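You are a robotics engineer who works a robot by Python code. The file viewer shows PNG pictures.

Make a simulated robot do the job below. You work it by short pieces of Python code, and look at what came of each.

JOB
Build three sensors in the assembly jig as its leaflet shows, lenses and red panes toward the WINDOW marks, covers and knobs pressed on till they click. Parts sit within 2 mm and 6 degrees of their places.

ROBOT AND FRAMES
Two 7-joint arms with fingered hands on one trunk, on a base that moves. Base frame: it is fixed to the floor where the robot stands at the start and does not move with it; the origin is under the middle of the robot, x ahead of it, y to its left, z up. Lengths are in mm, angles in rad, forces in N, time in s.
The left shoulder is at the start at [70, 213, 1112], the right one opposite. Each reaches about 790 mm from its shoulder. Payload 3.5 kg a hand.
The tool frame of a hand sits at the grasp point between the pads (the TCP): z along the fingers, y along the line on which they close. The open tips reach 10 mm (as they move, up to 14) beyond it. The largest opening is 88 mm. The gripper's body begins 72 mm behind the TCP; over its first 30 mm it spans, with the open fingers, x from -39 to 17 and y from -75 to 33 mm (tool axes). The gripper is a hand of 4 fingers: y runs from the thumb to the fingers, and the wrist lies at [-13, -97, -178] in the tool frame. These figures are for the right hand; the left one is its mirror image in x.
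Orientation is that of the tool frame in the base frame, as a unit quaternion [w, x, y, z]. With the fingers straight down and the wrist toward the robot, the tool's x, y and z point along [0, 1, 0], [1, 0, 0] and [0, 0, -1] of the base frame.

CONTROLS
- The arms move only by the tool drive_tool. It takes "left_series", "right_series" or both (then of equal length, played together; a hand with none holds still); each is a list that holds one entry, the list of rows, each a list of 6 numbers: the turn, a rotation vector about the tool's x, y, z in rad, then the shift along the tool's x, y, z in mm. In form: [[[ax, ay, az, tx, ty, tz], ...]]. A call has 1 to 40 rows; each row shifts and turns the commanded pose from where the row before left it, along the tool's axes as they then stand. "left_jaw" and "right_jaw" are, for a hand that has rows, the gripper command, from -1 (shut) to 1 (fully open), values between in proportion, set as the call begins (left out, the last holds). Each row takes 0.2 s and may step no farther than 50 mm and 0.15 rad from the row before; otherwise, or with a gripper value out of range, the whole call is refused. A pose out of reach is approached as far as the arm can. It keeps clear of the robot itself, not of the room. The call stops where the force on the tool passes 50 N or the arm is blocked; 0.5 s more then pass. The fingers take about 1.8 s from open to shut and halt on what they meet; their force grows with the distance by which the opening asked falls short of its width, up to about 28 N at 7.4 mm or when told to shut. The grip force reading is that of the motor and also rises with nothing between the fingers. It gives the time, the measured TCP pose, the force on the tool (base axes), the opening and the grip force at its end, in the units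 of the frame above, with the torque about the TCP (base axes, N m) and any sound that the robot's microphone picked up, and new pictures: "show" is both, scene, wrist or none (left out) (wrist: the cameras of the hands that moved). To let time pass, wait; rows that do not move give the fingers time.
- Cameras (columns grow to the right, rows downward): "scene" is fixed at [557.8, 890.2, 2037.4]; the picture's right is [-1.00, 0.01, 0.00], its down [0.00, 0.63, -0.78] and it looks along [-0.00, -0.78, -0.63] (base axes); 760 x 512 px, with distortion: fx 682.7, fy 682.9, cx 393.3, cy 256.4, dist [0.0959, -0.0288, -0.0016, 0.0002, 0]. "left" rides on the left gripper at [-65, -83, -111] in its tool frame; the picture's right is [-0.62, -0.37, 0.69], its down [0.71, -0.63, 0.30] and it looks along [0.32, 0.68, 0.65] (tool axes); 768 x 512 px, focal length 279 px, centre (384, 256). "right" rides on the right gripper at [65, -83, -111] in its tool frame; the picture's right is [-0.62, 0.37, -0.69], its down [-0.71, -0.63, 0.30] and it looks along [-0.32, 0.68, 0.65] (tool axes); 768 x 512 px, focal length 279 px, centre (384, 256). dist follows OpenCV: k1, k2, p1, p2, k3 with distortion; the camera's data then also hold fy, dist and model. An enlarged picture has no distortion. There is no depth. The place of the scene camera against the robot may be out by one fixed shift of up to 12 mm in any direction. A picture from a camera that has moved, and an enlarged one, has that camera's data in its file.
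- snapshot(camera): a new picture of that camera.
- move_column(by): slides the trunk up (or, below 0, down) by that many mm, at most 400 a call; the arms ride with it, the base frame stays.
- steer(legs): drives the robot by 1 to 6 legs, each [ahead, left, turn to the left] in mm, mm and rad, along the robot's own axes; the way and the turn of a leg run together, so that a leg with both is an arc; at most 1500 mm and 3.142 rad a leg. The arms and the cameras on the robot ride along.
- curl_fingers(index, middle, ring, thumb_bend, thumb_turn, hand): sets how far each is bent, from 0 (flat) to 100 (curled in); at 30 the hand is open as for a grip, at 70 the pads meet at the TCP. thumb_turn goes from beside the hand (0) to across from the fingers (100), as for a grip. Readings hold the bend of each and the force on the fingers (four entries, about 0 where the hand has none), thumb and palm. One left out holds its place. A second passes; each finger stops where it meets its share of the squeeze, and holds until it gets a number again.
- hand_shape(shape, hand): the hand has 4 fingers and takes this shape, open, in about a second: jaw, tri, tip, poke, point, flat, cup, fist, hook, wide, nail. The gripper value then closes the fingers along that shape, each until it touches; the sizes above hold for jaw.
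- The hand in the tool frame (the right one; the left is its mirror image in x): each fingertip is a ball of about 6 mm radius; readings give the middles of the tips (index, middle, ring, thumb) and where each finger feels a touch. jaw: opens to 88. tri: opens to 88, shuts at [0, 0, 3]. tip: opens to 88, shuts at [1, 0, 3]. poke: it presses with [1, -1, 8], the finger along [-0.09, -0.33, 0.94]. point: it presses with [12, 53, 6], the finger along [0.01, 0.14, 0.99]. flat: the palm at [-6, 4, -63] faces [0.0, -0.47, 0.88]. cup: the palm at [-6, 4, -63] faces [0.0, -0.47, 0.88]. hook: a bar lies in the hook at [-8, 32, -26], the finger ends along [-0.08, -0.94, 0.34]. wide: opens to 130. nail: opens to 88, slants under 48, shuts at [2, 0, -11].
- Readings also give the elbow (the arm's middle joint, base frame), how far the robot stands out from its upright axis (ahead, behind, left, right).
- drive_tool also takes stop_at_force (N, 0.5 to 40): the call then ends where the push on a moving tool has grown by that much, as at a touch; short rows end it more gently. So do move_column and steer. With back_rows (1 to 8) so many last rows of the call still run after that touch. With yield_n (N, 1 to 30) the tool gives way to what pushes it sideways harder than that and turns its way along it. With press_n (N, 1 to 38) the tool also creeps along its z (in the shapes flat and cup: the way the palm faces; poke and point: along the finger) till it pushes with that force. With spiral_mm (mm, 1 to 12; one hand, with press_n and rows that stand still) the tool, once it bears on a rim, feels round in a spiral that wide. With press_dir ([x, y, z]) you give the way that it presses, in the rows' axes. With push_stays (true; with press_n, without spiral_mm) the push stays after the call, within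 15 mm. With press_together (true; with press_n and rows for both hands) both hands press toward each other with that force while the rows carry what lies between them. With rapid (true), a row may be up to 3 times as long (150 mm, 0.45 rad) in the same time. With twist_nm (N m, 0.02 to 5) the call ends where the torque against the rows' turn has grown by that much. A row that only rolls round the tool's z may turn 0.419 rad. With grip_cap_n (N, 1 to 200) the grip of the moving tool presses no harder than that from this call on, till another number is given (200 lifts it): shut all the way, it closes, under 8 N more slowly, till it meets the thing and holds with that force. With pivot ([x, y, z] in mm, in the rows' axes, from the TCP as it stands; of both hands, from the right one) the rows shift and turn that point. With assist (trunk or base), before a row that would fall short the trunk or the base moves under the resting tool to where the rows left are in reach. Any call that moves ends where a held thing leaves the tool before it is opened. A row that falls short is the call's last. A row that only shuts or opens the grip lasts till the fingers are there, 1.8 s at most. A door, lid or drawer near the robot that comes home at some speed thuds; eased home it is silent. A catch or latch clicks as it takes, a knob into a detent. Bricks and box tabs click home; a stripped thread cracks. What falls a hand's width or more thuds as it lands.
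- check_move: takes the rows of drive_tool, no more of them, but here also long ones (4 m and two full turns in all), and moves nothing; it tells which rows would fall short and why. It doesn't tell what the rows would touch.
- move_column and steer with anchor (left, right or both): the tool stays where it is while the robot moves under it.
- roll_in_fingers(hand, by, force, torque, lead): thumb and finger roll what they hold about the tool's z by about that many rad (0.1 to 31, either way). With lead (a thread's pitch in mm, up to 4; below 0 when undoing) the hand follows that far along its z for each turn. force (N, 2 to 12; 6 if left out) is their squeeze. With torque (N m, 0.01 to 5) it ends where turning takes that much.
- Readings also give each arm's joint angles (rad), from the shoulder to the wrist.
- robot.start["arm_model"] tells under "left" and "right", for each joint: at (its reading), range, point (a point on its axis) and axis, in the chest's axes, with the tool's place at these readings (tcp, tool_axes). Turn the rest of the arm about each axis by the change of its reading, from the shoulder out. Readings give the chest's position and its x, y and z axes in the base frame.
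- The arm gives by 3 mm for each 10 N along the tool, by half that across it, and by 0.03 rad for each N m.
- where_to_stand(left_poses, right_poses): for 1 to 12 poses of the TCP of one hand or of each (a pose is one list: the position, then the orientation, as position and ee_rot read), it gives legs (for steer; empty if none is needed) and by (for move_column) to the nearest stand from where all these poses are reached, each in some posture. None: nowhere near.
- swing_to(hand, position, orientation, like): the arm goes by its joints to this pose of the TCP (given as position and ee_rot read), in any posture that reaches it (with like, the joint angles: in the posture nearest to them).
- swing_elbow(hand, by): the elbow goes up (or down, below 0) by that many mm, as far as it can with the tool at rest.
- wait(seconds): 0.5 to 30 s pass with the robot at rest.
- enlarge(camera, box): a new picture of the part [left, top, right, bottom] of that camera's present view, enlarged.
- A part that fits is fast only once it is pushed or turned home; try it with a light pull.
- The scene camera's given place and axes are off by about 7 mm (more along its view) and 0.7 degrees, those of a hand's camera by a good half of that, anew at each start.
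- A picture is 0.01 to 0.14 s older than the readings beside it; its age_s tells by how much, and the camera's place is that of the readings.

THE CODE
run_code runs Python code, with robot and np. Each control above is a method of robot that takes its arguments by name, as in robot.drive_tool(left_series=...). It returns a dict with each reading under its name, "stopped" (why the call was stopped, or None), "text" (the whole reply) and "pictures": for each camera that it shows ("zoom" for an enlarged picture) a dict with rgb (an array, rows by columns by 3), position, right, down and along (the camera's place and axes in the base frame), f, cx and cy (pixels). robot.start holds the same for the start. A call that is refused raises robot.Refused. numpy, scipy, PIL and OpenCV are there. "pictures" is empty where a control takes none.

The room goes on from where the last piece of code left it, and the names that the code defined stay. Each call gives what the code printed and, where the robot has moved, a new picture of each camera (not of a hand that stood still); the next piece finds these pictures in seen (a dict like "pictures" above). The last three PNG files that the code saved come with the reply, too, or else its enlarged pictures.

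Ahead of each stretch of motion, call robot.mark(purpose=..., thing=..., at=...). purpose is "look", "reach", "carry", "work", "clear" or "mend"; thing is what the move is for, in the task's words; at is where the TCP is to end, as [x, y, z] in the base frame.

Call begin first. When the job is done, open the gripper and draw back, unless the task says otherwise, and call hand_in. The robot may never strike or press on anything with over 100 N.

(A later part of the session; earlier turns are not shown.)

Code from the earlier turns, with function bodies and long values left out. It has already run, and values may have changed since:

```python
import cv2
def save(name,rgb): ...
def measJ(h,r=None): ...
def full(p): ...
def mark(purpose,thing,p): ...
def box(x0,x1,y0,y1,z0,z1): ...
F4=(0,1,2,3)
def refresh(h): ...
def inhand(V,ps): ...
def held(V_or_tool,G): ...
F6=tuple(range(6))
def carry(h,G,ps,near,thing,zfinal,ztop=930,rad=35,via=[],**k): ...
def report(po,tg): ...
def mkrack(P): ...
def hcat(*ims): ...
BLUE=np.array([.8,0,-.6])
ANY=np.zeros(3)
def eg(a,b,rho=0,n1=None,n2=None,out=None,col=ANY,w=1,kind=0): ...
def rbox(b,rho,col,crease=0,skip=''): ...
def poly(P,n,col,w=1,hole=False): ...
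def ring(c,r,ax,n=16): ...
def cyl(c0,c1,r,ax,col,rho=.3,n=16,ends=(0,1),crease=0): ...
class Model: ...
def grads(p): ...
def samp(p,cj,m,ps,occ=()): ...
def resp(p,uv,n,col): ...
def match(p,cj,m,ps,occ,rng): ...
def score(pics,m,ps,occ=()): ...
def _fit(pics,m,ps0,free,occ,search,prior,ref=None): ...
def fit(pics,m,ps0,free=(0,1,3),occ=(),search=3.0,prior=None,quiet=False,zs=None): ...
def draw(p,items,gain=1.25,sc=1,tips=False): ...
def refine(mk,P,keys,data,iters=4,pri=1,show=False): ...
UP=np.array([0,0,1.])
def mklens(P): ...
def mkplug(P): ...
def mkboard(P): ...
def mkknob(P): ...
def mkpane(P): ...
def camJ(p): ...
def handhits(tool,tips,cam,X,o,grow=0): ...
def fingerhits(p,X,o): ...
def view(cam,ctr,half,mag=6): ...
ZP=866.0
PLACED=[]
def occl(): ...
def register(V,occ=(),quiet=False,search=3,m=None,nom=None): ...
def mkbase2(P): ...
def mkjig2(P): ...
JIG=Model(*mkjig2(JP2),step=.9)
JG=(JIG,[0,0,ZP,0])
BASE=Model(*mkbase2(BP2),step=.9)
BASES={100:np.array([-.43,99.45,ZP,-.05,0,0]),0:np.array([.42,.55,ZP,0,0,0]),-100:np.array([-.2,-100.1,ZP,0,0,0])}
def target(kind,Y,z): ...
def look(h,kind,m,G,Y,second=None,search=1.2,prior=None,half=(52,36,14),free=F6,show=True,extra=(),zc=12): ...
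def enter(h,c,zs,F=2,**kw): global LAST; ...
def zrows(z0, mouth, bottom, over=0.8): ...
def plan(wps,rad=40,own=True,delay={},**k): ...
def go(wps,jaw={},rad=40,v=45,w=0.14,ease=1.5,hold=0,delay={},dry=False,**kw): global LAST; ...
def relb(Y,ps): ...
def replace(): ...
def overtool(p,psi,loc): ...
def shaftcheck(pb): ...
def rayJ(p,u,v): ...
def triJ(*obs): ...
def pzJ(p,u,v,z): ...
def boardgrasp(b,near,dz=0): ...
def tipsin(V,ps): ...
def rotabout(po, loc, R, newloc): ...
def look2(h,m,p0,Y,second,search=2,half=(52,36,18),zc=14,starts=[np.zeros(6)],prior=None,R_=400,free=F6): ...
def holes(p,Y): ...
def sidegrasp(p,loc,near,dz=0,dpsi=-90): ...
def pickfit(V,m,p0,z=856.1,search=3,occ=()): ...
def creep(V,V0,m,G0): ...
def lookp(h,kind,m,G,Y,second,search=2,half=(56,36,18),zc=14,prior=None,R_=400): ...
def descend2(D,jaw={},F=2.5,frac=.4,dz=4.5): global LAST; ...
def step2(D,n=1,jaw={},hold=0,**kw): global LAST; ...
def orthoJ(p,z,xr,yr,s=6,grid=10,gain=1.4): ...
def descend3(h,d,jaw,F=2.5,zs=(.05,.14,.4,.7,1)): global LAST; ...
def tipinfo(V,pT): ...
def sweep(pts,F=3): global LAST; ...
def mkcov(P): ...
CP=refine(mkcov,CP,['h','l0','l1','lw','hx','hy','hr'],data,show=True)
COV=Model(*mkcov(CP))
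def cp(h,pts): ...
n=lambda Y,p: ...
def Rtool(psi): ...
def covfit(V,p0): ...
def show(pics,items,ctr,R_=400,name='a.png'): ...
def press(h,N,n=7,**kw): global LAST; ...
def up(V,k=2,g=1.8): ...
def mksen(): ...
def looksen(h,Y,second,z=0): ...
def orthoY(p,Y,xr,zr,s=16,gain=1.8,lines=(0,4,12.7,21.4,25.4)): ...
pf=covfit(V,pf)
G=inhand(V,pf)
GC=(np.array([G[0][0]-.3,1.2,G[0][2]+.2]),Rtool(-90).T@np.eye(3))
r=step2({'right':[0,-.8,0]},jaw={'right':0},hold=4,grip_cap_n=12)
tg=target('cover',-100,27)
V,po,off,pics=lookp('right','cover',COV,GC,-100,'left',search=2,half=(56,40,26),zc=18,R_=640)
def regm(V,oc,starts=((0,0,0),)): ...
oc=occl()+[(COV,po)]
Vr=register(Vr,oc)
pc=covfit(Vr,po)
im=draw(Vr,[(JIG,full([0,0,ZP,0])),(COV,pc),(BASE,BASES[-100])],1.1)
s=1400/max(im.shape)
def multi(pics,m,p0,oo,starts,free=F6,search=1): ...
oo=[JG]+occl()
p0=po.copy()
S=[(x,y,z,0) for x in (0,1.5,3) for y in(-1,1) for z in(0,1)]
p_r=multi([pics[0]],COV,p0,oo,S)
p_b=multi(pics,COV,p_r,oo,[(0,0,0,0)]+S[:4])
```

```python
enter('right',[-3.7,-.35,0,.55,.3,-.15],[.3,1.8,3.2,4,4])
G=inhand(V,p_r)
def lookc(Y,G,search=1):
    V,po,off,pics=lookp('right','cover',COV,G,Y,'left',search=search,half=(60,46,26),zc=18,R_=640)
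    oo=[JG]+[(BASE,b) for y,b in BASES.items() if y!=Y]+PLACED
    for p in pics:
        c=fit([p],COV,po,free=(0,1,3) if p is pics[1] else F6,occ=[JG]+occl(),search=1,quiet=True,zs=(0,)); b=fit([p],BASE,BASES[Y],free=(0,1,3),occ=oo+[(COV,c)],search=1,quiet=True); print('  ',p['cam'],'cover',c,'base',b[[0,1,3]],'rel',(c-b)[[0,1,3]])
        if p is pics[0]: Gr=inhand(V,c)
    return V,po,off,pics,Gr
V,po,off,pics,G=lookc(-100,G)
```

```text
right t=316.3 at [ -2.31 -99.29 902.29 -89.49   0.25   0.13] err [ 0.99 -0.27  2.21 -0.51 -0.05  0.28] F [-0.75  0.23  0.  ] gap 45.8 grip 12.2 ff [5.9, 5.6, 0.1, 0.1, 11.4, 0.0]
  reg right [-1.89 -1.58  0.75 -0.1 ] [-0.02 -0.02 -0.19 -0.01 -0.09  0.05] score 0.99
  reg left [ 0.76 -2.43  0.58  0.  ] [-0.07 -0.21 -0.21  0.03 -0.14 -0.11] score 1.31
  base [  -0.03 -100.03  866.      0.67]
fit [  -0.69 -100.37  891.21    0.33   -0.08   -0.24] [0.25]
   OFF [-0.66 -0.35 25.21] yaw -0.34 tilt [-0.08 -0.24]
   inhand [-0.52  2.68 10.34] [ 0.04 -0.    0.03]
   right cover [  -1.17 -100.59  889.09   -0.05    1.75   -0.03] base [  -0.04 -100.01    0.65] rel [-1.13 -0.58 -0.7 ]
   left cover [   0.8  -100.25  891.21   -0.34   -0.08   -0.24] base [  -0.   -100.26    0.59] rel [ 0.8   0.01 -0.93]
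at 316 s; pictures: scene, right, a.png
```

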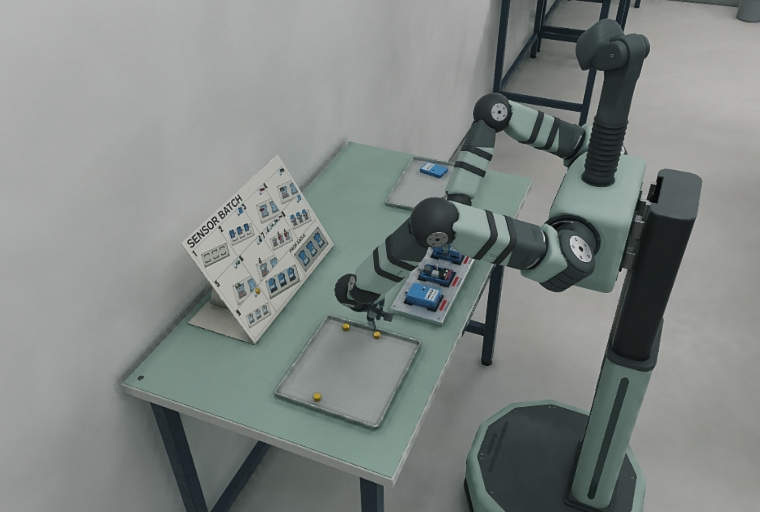

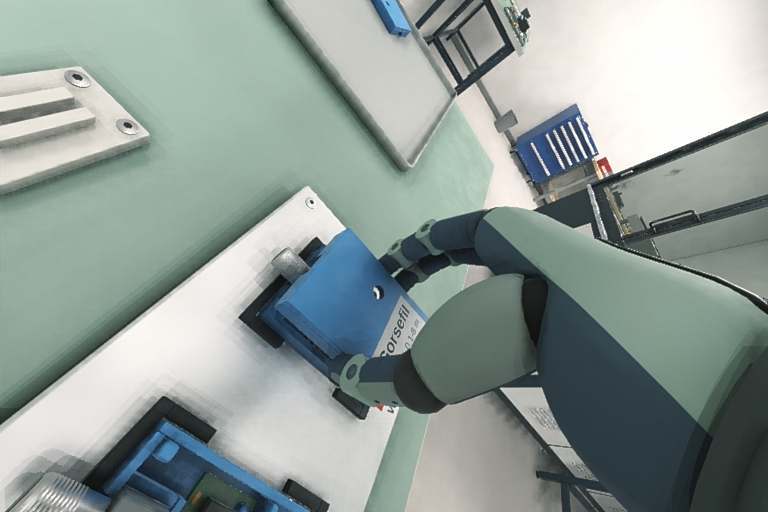

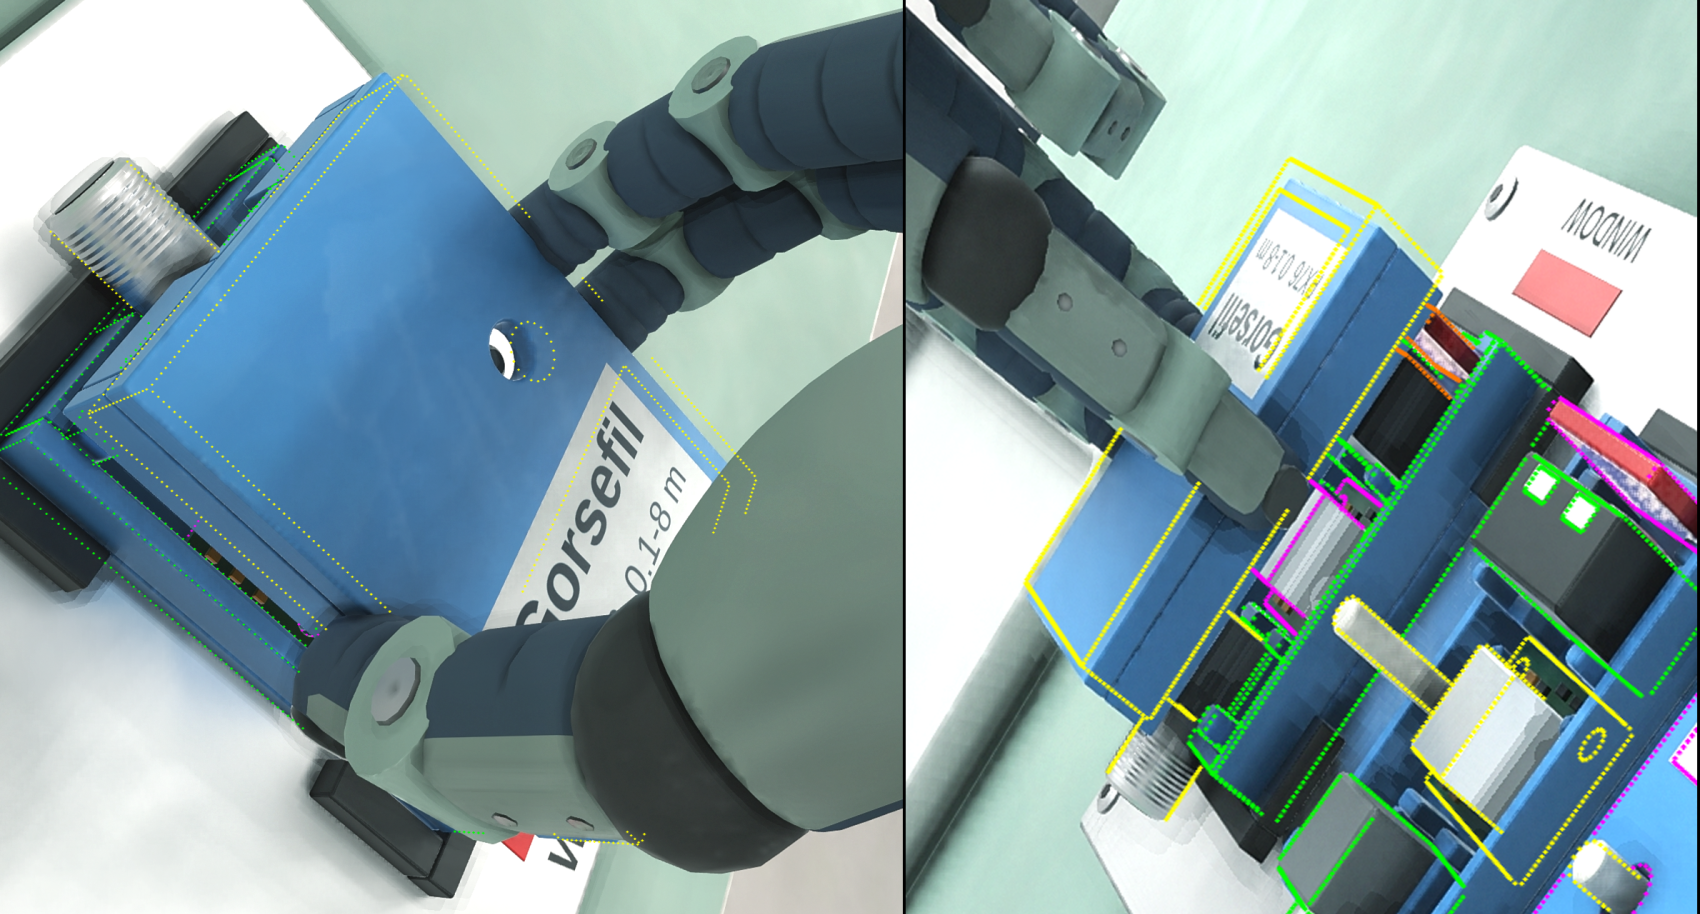

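```python
def lookc(Y,G,search=1,starts=[(0,0,0,0)]):
    refresh('right'); p0=held(measJ('right'),G); oc=occl()+[(COV,p0)]
    V=view('right',[0,Y,ZP+16],(62,48,24),6); pics=[register(V,oc,quiet=True),register(view('left',[-6,Y,ZP+18],(64,50,28),6),oc,quiet=True)]
    p0=held(V,G); oo=[JG]+occl(); c=multi(pics[:1],COV,p0,oo,starts,search=search); po=multi(pics,COV,c,oo,[(0,0,0,0)],search=search)
    ob=[JG]+[(BASE,b) for y,b in BASES.items() if y!=Y]+PLACED+[(COV,po)]
    BASES[Y]=fit(pics,BASE,BASES[Y],free=(0,1,3),occ=ob,search=0,quiet=True); print('  base',BASES[Y][:4]); replace()
    off=report(po,target('cover',Y,0))
    cl=fit(pics[1:],COV,po,free=(0,1,3),occ=oo,search=0,quiet=True)
    for p,cc in zip(pics,(c,cl)):
        b=fit([p],BASE,BASES[Y],free=(0,1,3),occ=ob,search=0,quiet=True); print('  ',p['cam'],'cover',cc,'base',b[[0,1,3]],'rel',(cc-b)[[0,1,3]])
    Gr=inhand(V,c); print('   inhand',Gr[0]); show(pics,[(COV,po),(BASE,BASES[Y])]+PLACED,po,640)
    return V,po,off,pics,Gr
G=(np.array([1.29,1.73,11.68]),Rtool(-90).T)
V,po,off,pics,G=lookc(-100,G,starts=[(0,0,0,0),(1,0,0,0),(-1,0,0,0),(0,0,-1,0)])
```

```text
[(np.float64(0.89), array([  1.2 , -99.4 , 889.91,   0.27,  -0.13,  -0.18])), (np.float64(0.89), array([  1.2 , -99.4 , 889.91,   0.27,  -0.12,  -0.17])), (np.float64(0.89), array([  1.2 , -99.4 , 889.91,   0.27,  -0.12,  -0.17]))]
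[(np.float64(0.92), array([  1.22, -99.42, 889.91,   0.35,  -0.29,  -0.32]))]
  base [   0.02 -100.03  866.      0.62]
   OFF [ 1.2   0.61 23.91] yaw -0.26 tilt [-0.29 -0.32]
   right cover [  1.2  -99.4  889.91   0.27  -0.13  -0.18] base [   0.02 -100.01    0.6 ] rel [ 1.18  0.61 -0.32]
   left cover [  1.24 -99.55 889.91   0.46  -0.29  -0.32] base [  -0.04 -100.26    0.57] rel [ 1.28  0.71 -0.11]
   inhand [ 1.28  1.74 11.7 ]
at 316 s; pictures: a.png
```

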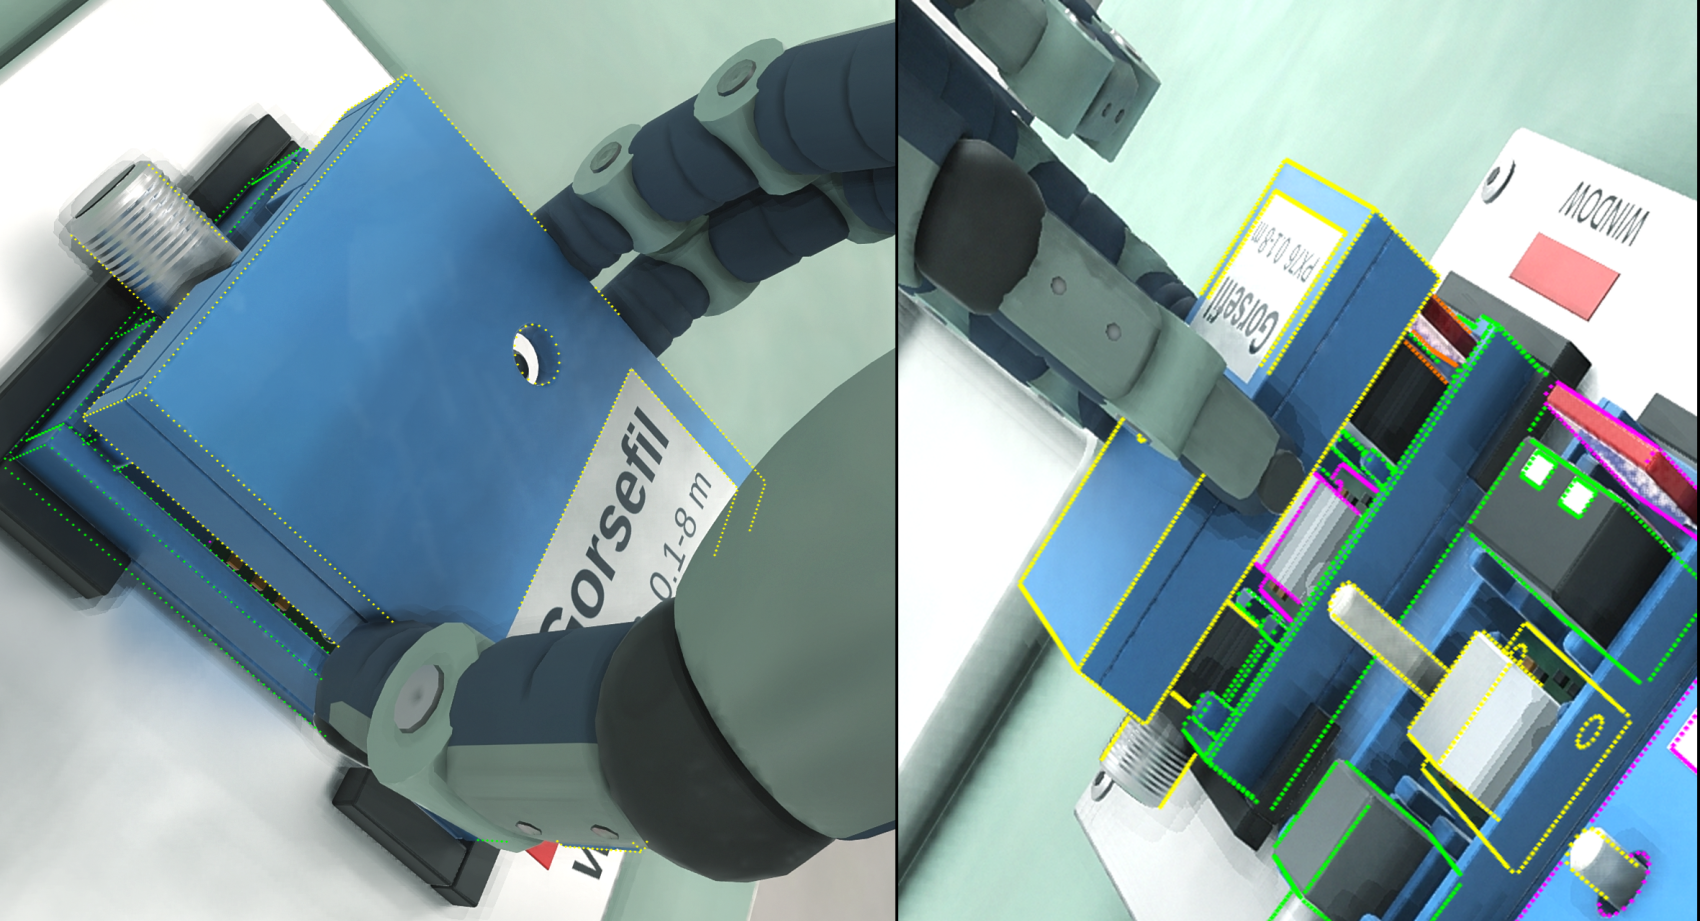

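```python
enter('right',[-1.15,-.5,0,.1,.15,.2],[0,.7,1.5,2.4,3.4,4.6,5.8,5.8])
V,po,off,pics,G=lookc(-100,G)
```

```text
right t=318.1 at [ -2.86 -97.74 894.43 -89.43   0.34   0.16] err [ 1.58  1.77  0.15 -0.54 -0.11  0.11] F [-0.04  0.09 -0.6 ] gap 45.8 grip 12.0 ff [6.0, 5.7, 0.0, 0.0, 11.5, 0.0]
[(np.float64(0.99), array([  0.07, -99.7 , 883.02,   0.3 ,  -0.03,  -0.24]))]
[(np.float64(0.94), array([  0.1 , -99.72, 883.06,   0.37,  -0.27,  -0.35]))]
  base [  -0.03 -100.4   866.      0.72]
   OFF [ 0.13  0.68 17.06] yaw -0.35 tilt [-0.27 -0.35]
   right cover [  0.07 -99.7  883.02   0.3   -0.03  -0.24] base [  -0.03 -100.3     0.65] rel [ 0.1   0.6  -0.36]
   left cover [  0.09 -99.83 883.06   0.42  -0.27  -0.35] base [   0.19 -100.44    0.97] rel [-0.09  0.62 -0.55]
   inhand [ 1.29  1.75 11.7 ]
at 318 s; pictures: scene, right, a.png
```

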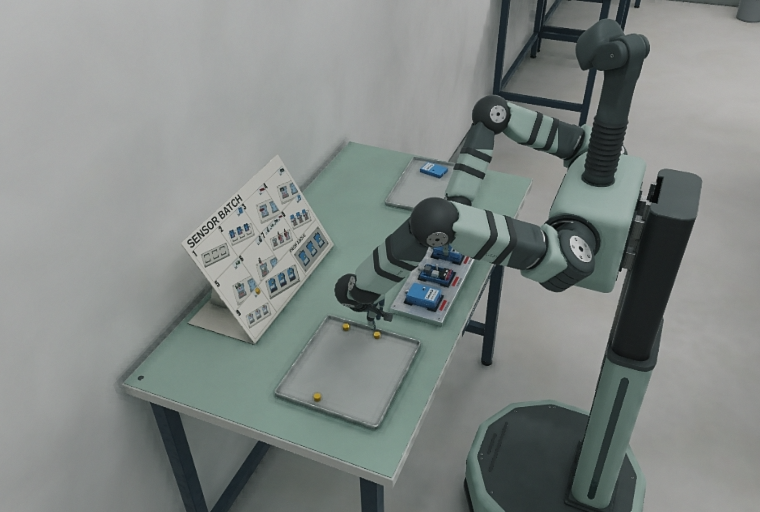

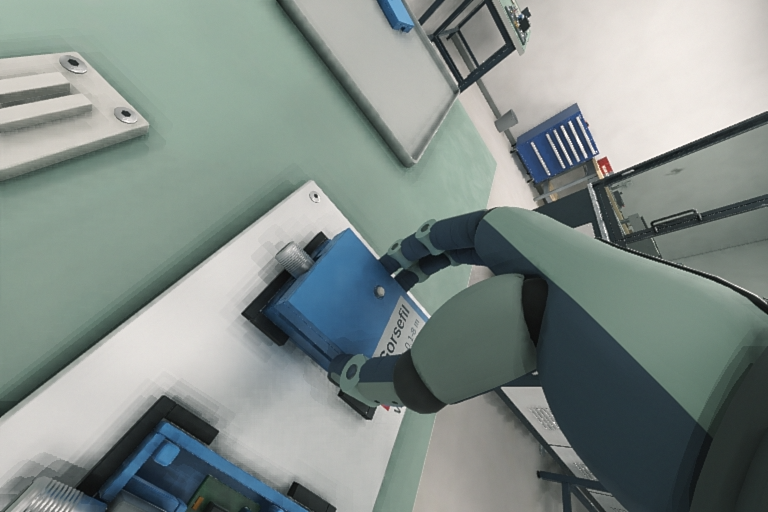

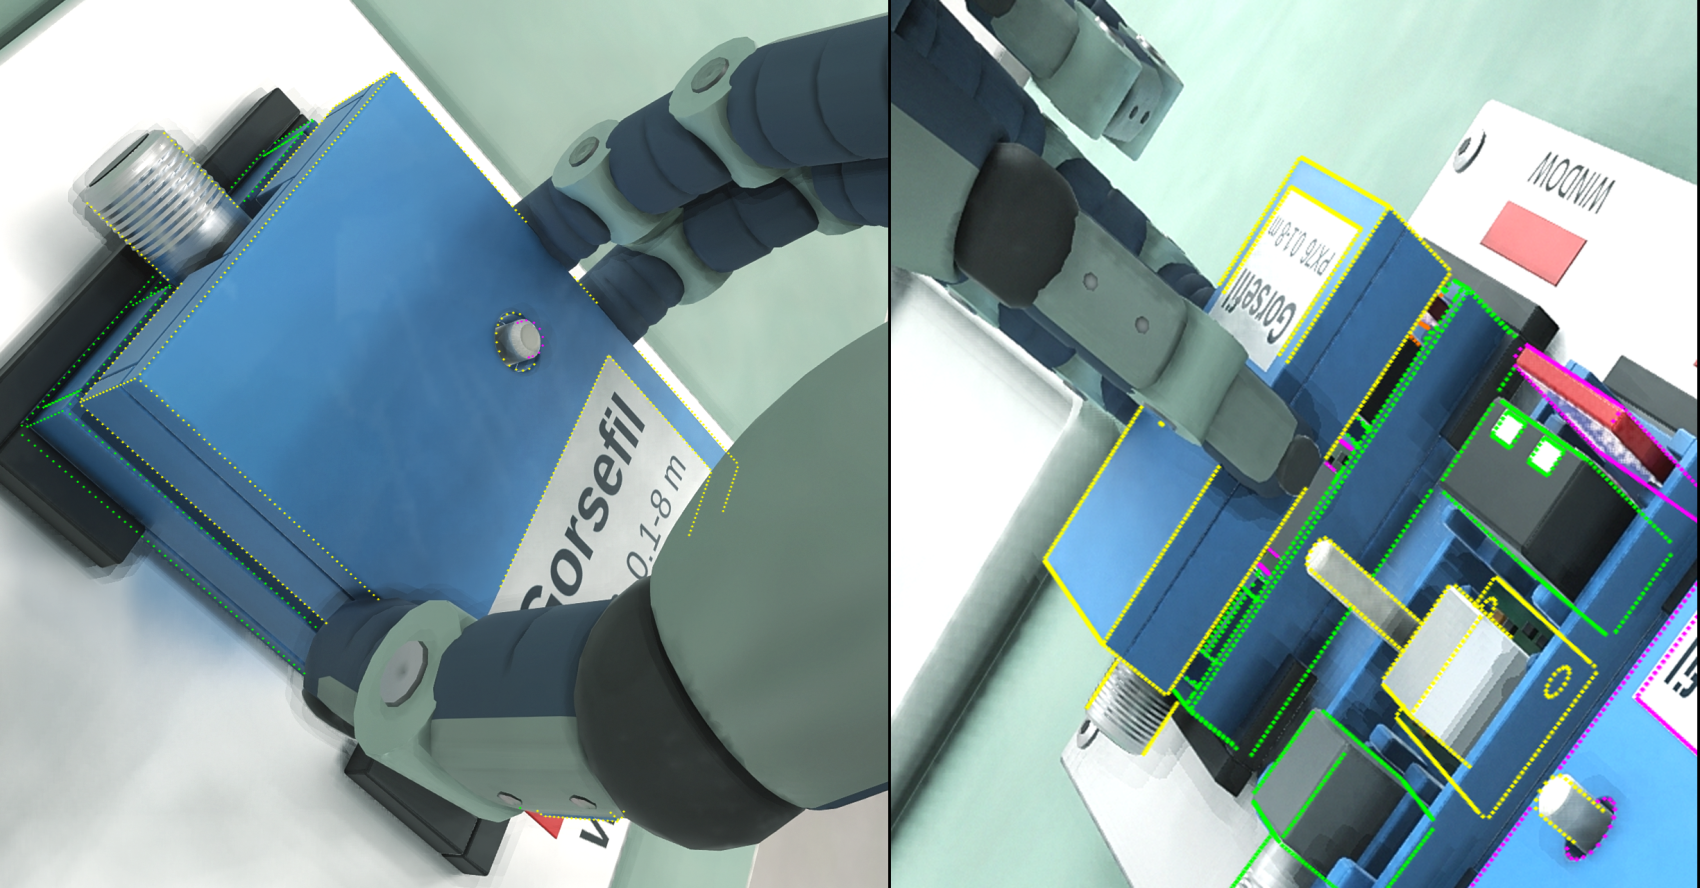

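```python
mark('work','cover',np.r_[po[:2],ZP+24])
r=enter('right',[-.05,-.35,0,.1,.1,.15],[0,.5,1.1,1.7,2.3,3,3.7,4.4,5,5.6],F=3)
V,po,off,pics,G=lookc(-100,G)
```

```text
right t=321.0 at [  -3.   -100.25  892.37  -89.      0.5     0.28] err [ 1.5  -0.38  3.68 -0.22 -0.05  0.08] F [0.51 0.86 2.5 ] gap 45.9 grip 12.3 ff [5.4, 5.8, 0.0, 0.0, 11.6, 0.1]
STOPPED stopped in row 10 (right hand): the force on 
[(np.float64(0.94), array([   0.36, -100.06,  880.07,   -0.63,    0.68,    0.19]))]
[(np.float64(0.9), array([   0.36, -100.05,  880.1 ,   -0.57,    0.63,    0.06]))]
  base [  -0.05 -100.16  866.      0.27]
   OFF [ 0.41  0.11 14.1 ] yaw -0.84 tilt [0.63 0.06]
   right cover [   0.36 -100.06  880.07   -0.63    0.68    0.19] base [  -0.04 -100.12    0.25] rel [ 0.4   0.06 -0.88]
   left cover [   0.3  -100.15  880.1    -0.62    0.63    0.06] base [   0.03 -100.38    0.4 ] rel [ 0.27  0.23 -1.02]
   inhand [ 1.34  1.96 11.59]
at 321 s; pictures: scene, right, a.png
```

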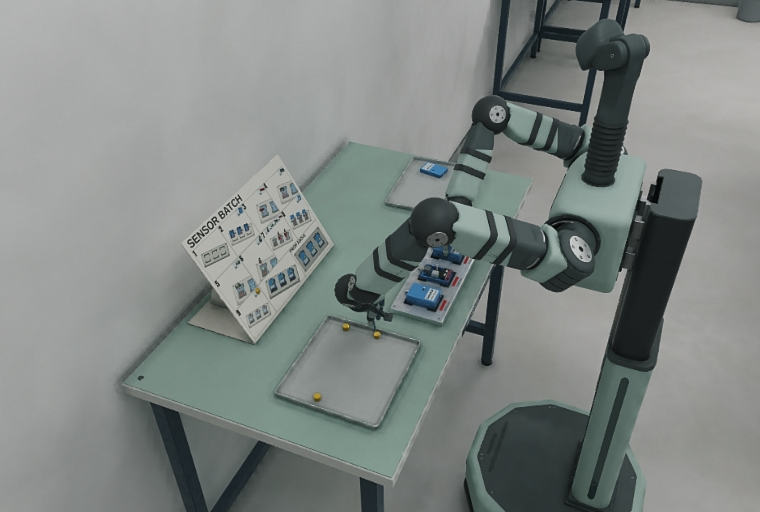

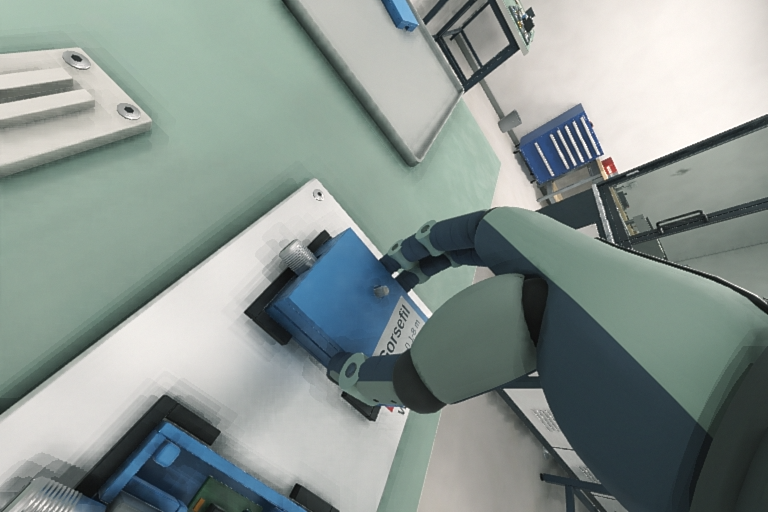

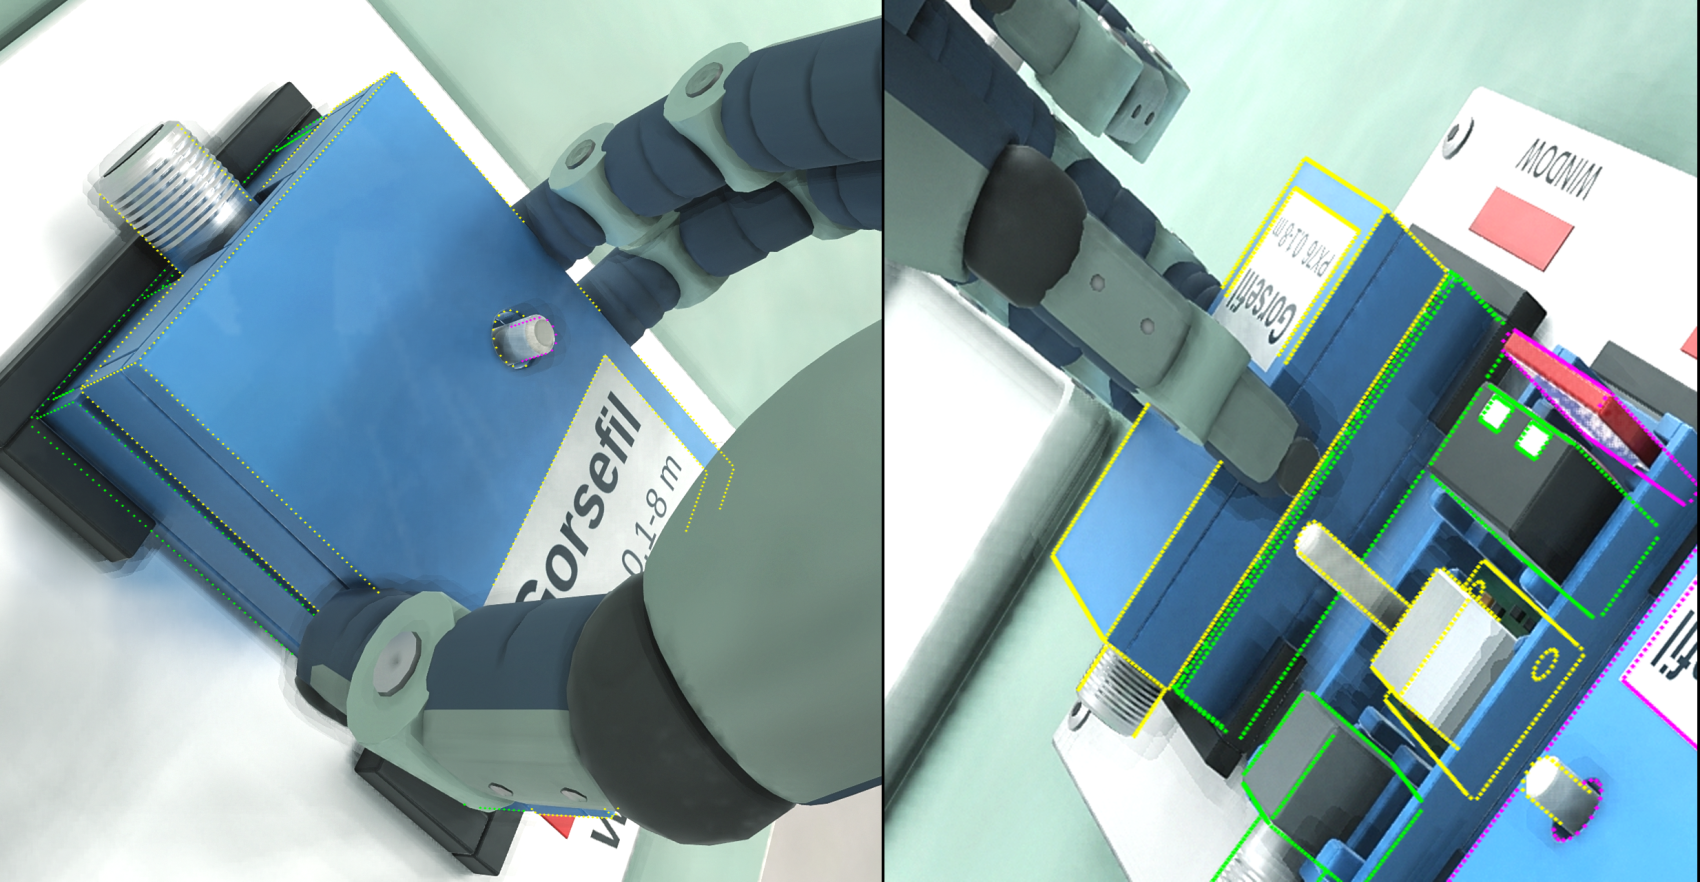

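```python
r=press('right',16,grip_cap_n=24)
V,ps,pics=looksen('right',-100,'left',0)
save('b.png',np.vstack([orthoY(pics[1],ps[1]+26,(-45,45),(-3,30),s=12),orthoY(pics[0],ps[1]+26,(-45,45),(-3,30),s=12)]))
```

```text
right t=322.5 at [ -2.94 -98.91 888.76 -89.28   0.24   0.62] err [ 1.56  0.96  0.08 -0.5  -0.31  0.42] F [-0.99  0.57 15.6 ] gap 41.1 grip 23.3 ff [12.6, 12.7, 0.1, 0.0, 25.1, 0.0]
heard: snap
  mean [-0.94, 0.5, 11.98] [[7.6, 29.1, 3.0], [-6.4, 29.0, 2.9], [-20.9, -3.0, -54.7], [1.0, -29.4, 2.6]] [[7.8, 25.4, 2.2], [-7.3, 26.1, 3.1], None, [0.7, -25.7, 1.9]]
fit [   0.02 -100.12  866.41   -0.34    0.15    0.21] score [0.84 0.63 0.84]
at 323 s; pictures: scene, right, a.png, b.png
```

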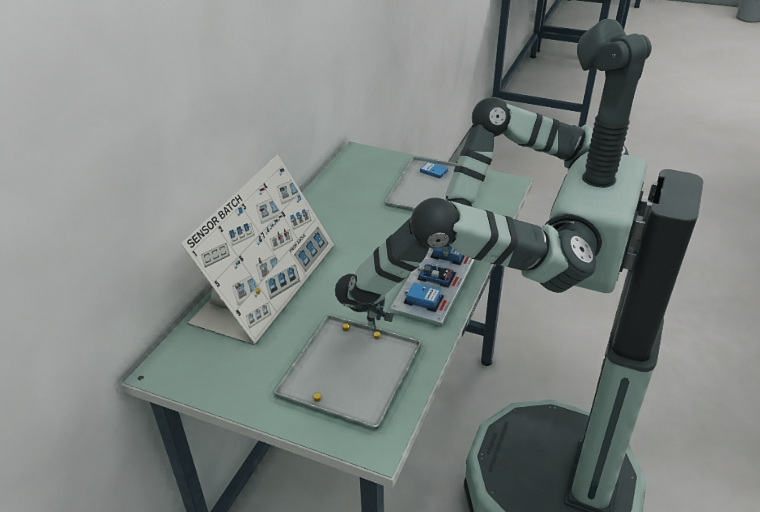

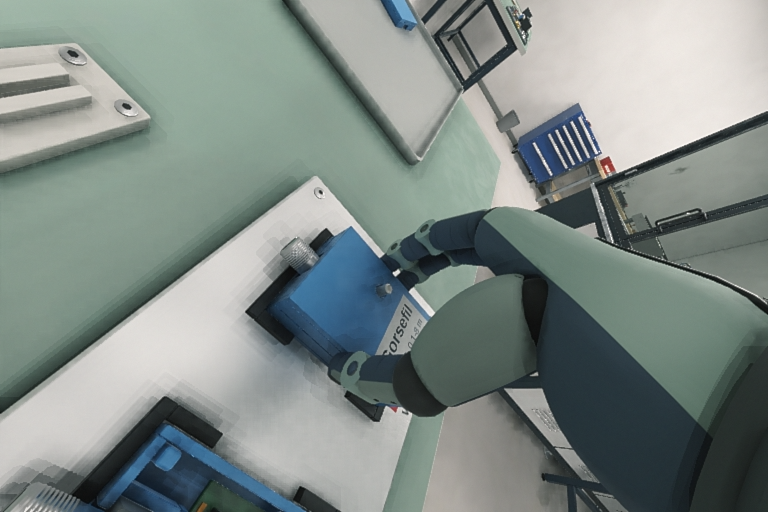

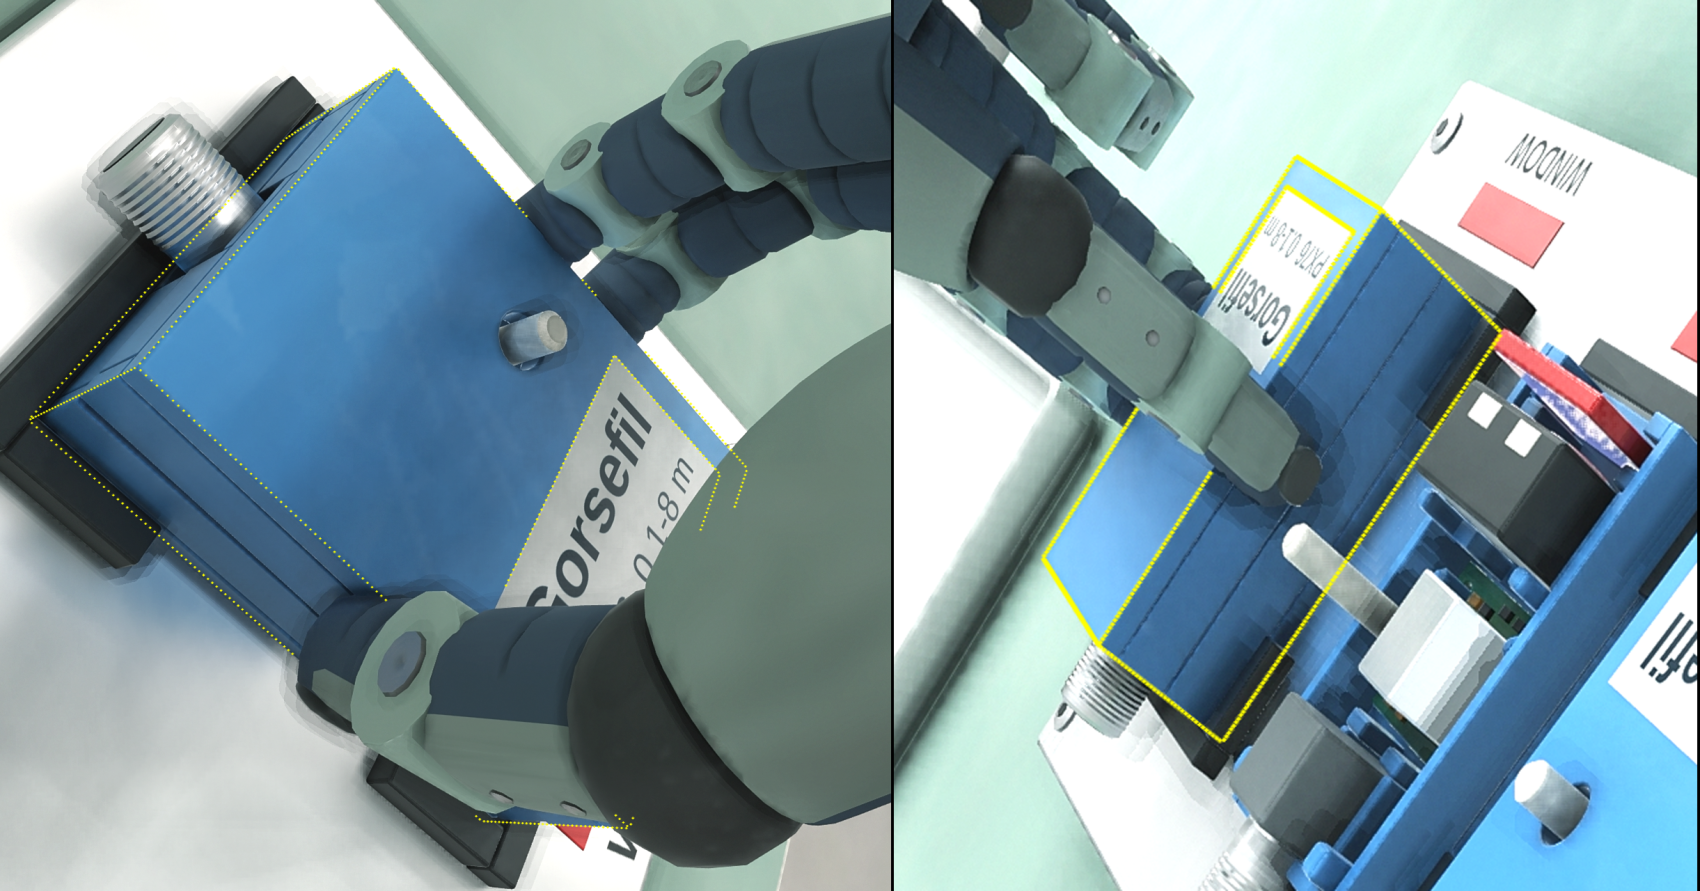

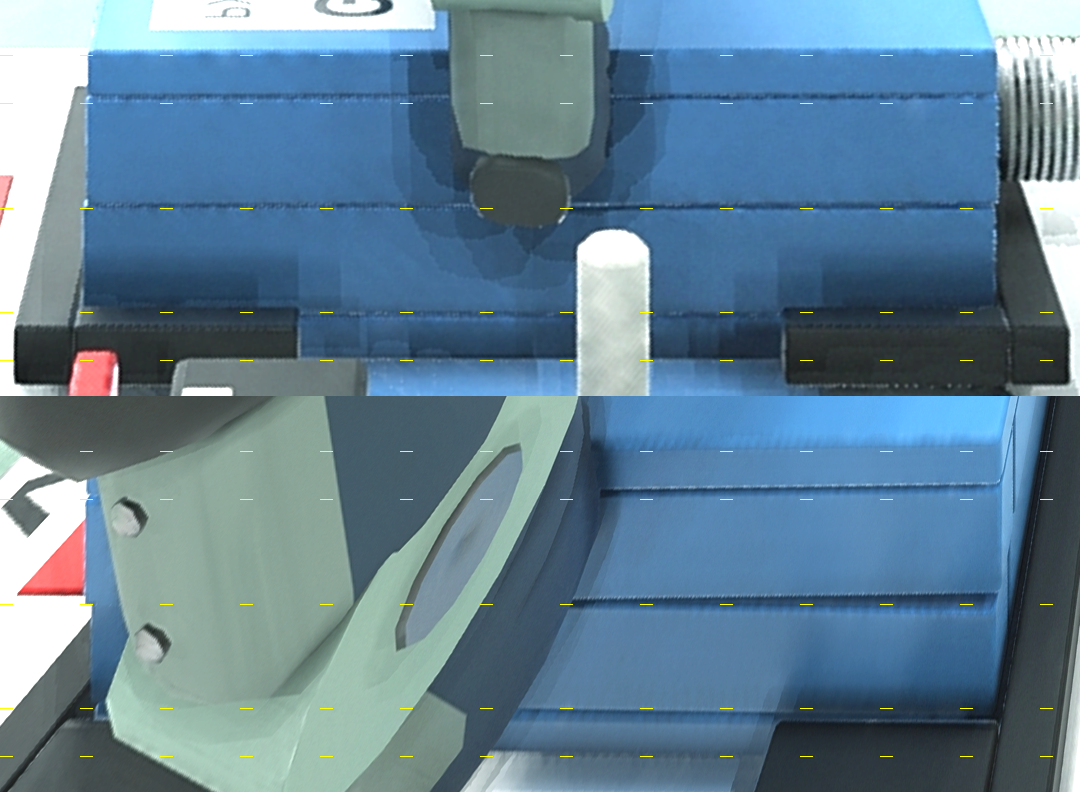

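```python
mark('work','cover',np.r_[ps[:2],ZP+27])
r=enter('right',[0,0,0],[-3,-6,-9,-11,-12.5,-12.5],F=30)
V,ps,pics=looksen('right',-100,'left',2.5)
save('b.png',orthoY(pics[1],ps[1]+26,(-45,45),(-3,33),s=12))
```

```text
right t=324.2 at [  -2.55 -100.73  894.95  -89.09    0.64    0.28] err [ 1.95 -0.86 -6.23 -0.31  0.09  0.08] F [-0.39 -1.68 -0.2 ] gap 40.4 grip 24.2 ff [12.4, 12.5, 0.0, 0.1, 23.6, 0.0]
fit [   0.36 -101.13  870.61    0.07    0.66    0.81] score [0.62 0.49 0.72]
at 324 s; pictures: scene, right, a.png, b.png
```

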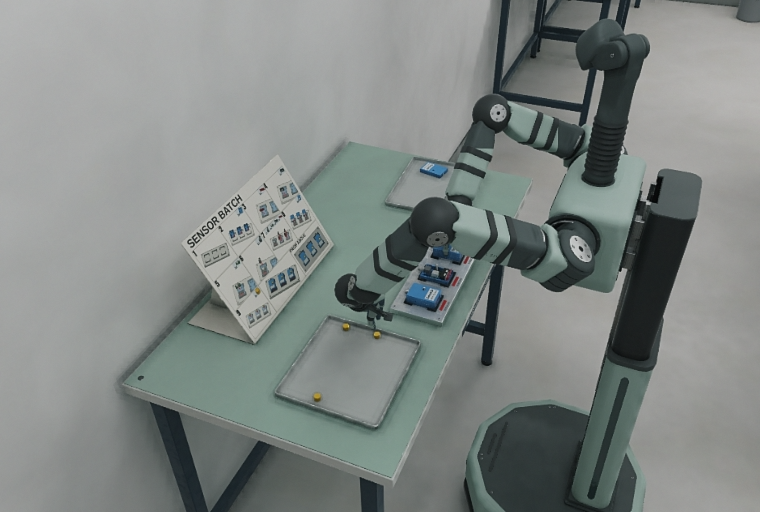

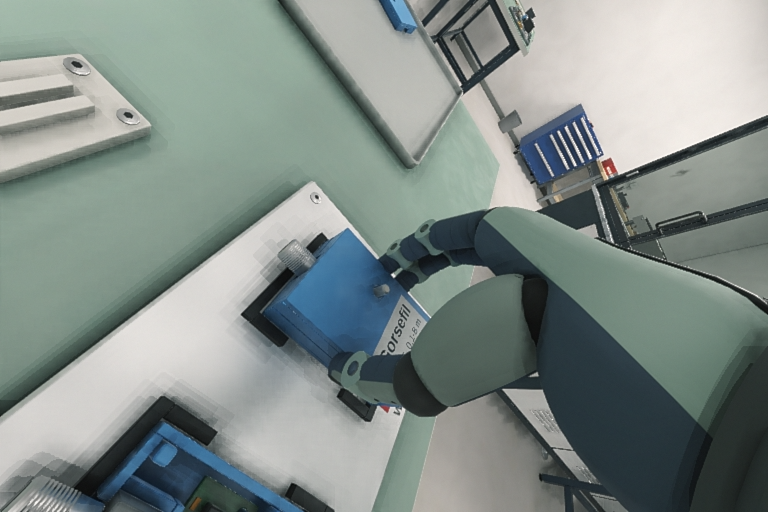

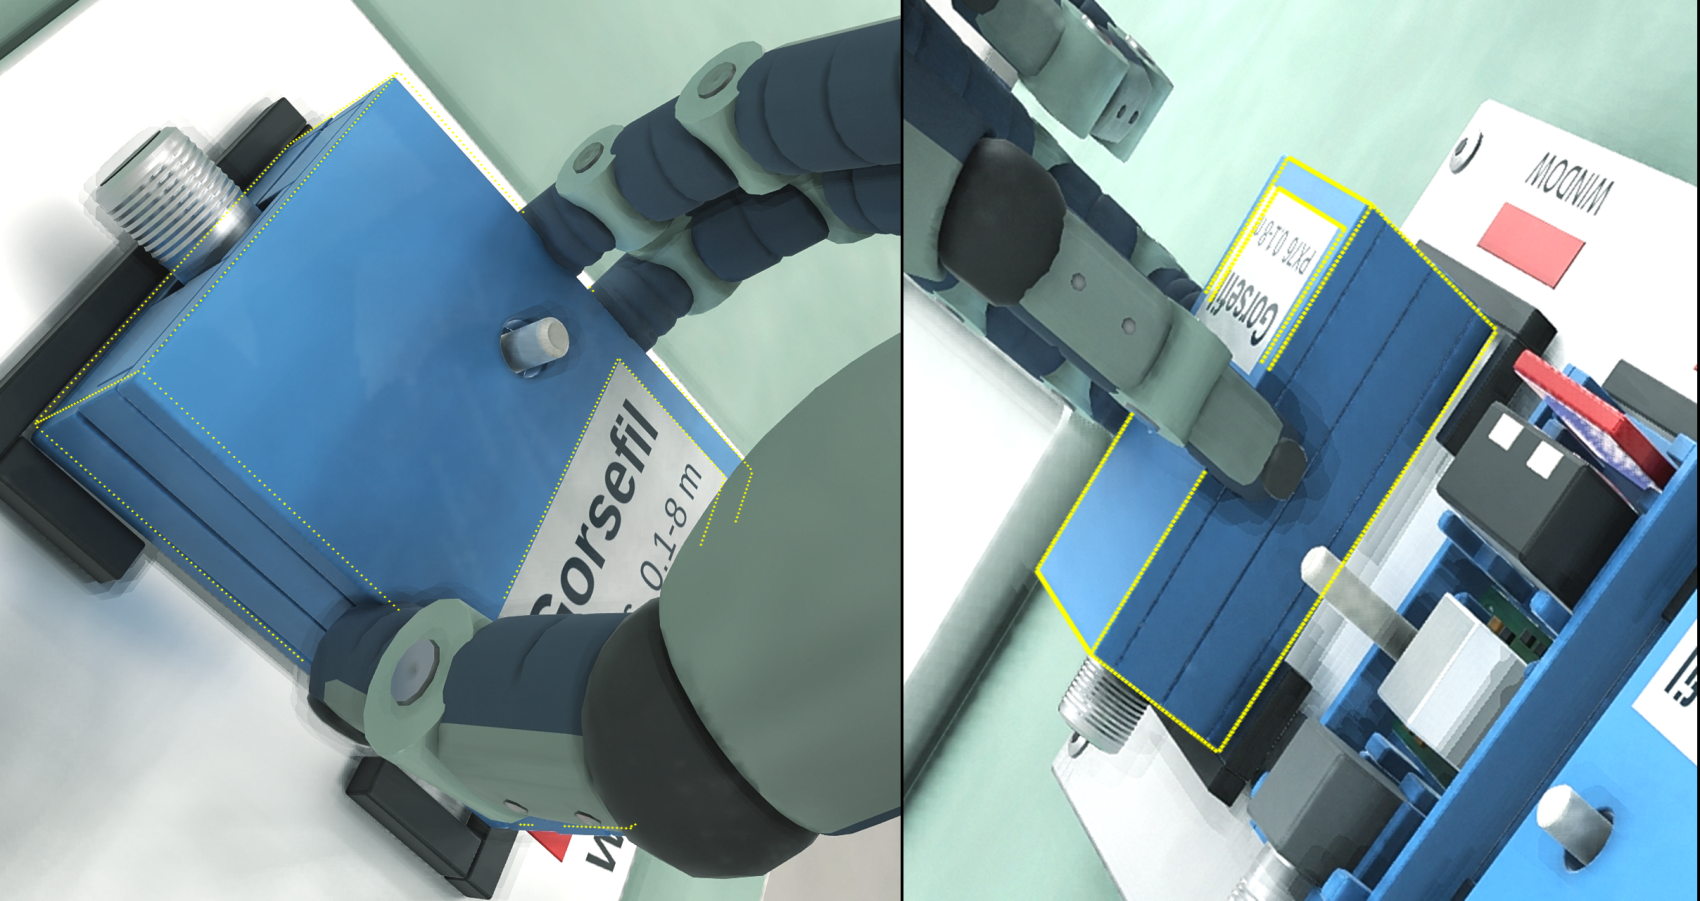

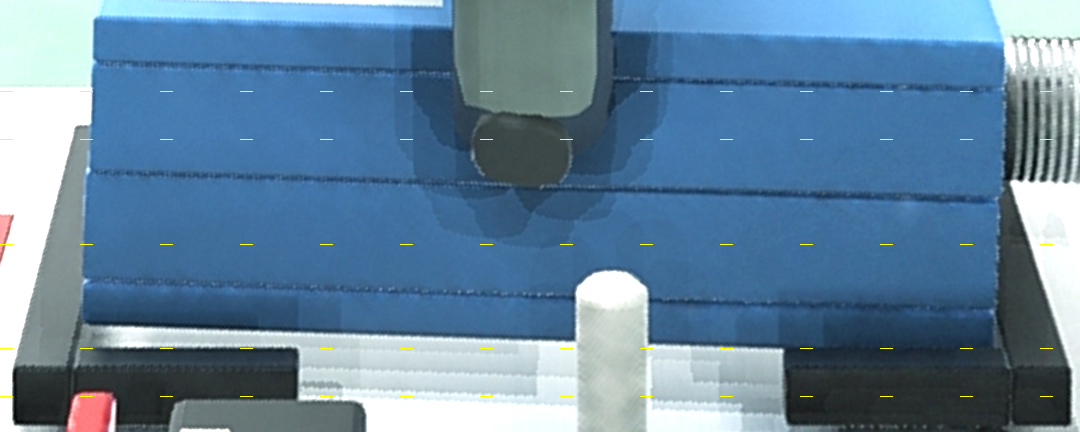

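```python
def mksen():
    Hs=25.75; B=box(-38,38,-26,26,0,Hs); g=type('o',(),CP); E=rbox(B,.15,ANY,.4)
    E+=poly([(x,y,Hs+.05) for x,y in((g.l0,-g.lw),(g.l1,-g.lw),(g.l1,g.lw),(g.l0,g.lw))],UP,-BLUE)
    return [B],E
SEN=Model(*mksen())
oo=[JG]+[(SEN,b) for y,b in BASES.items() if y!=-100]
ps=multi(pics,SEN,np.array([0,-100.3,870.8,0,0,1.6]),oo,[(x,y,z,0) for x in(-.5,.5) for y in(-.5,.5) for z in(-.5,.5)])
show(pics,[(SEN,ps)],ps+[0,0,12,0,0,0],640); print(JG[0].solids[:6] if hasattr(JG[0],'solids') else '')
```

```text
[(np.float64(0.88), array([   0.18, -100.03,  870.93,    0.31,    0.47,    1.7 ])), (np.float64(0.88), array([   0.18, -100.03,  870.93,    0.31,    0.47,    1.7 ])), (np.float64(0.88), array([   0.18, -100.03,  870.93,    0.31,    0.47,    1.7 ]))]
[[[ 38.56  68.54   0.  ]
  [ 43.44 131.46   4.83]]

 [[ 20.09 126.57   0.  ]
  [ 38.56 131.46   4.83]]

 [[ 20.09  68.54   0.  ]
  [ 38.56  73.43   4.83]]

 [[-43.44  68.54   0.  ]
  [-38.56 131.46   4.83]]

 [[-38.56 126.57   0.  ]
  [-20.09 131.46   4.83]]

 [[-38.56  68.54   0.  ]
  [-20.09  73.43   4.83]]]
at 324 s; pictures: a.png
```

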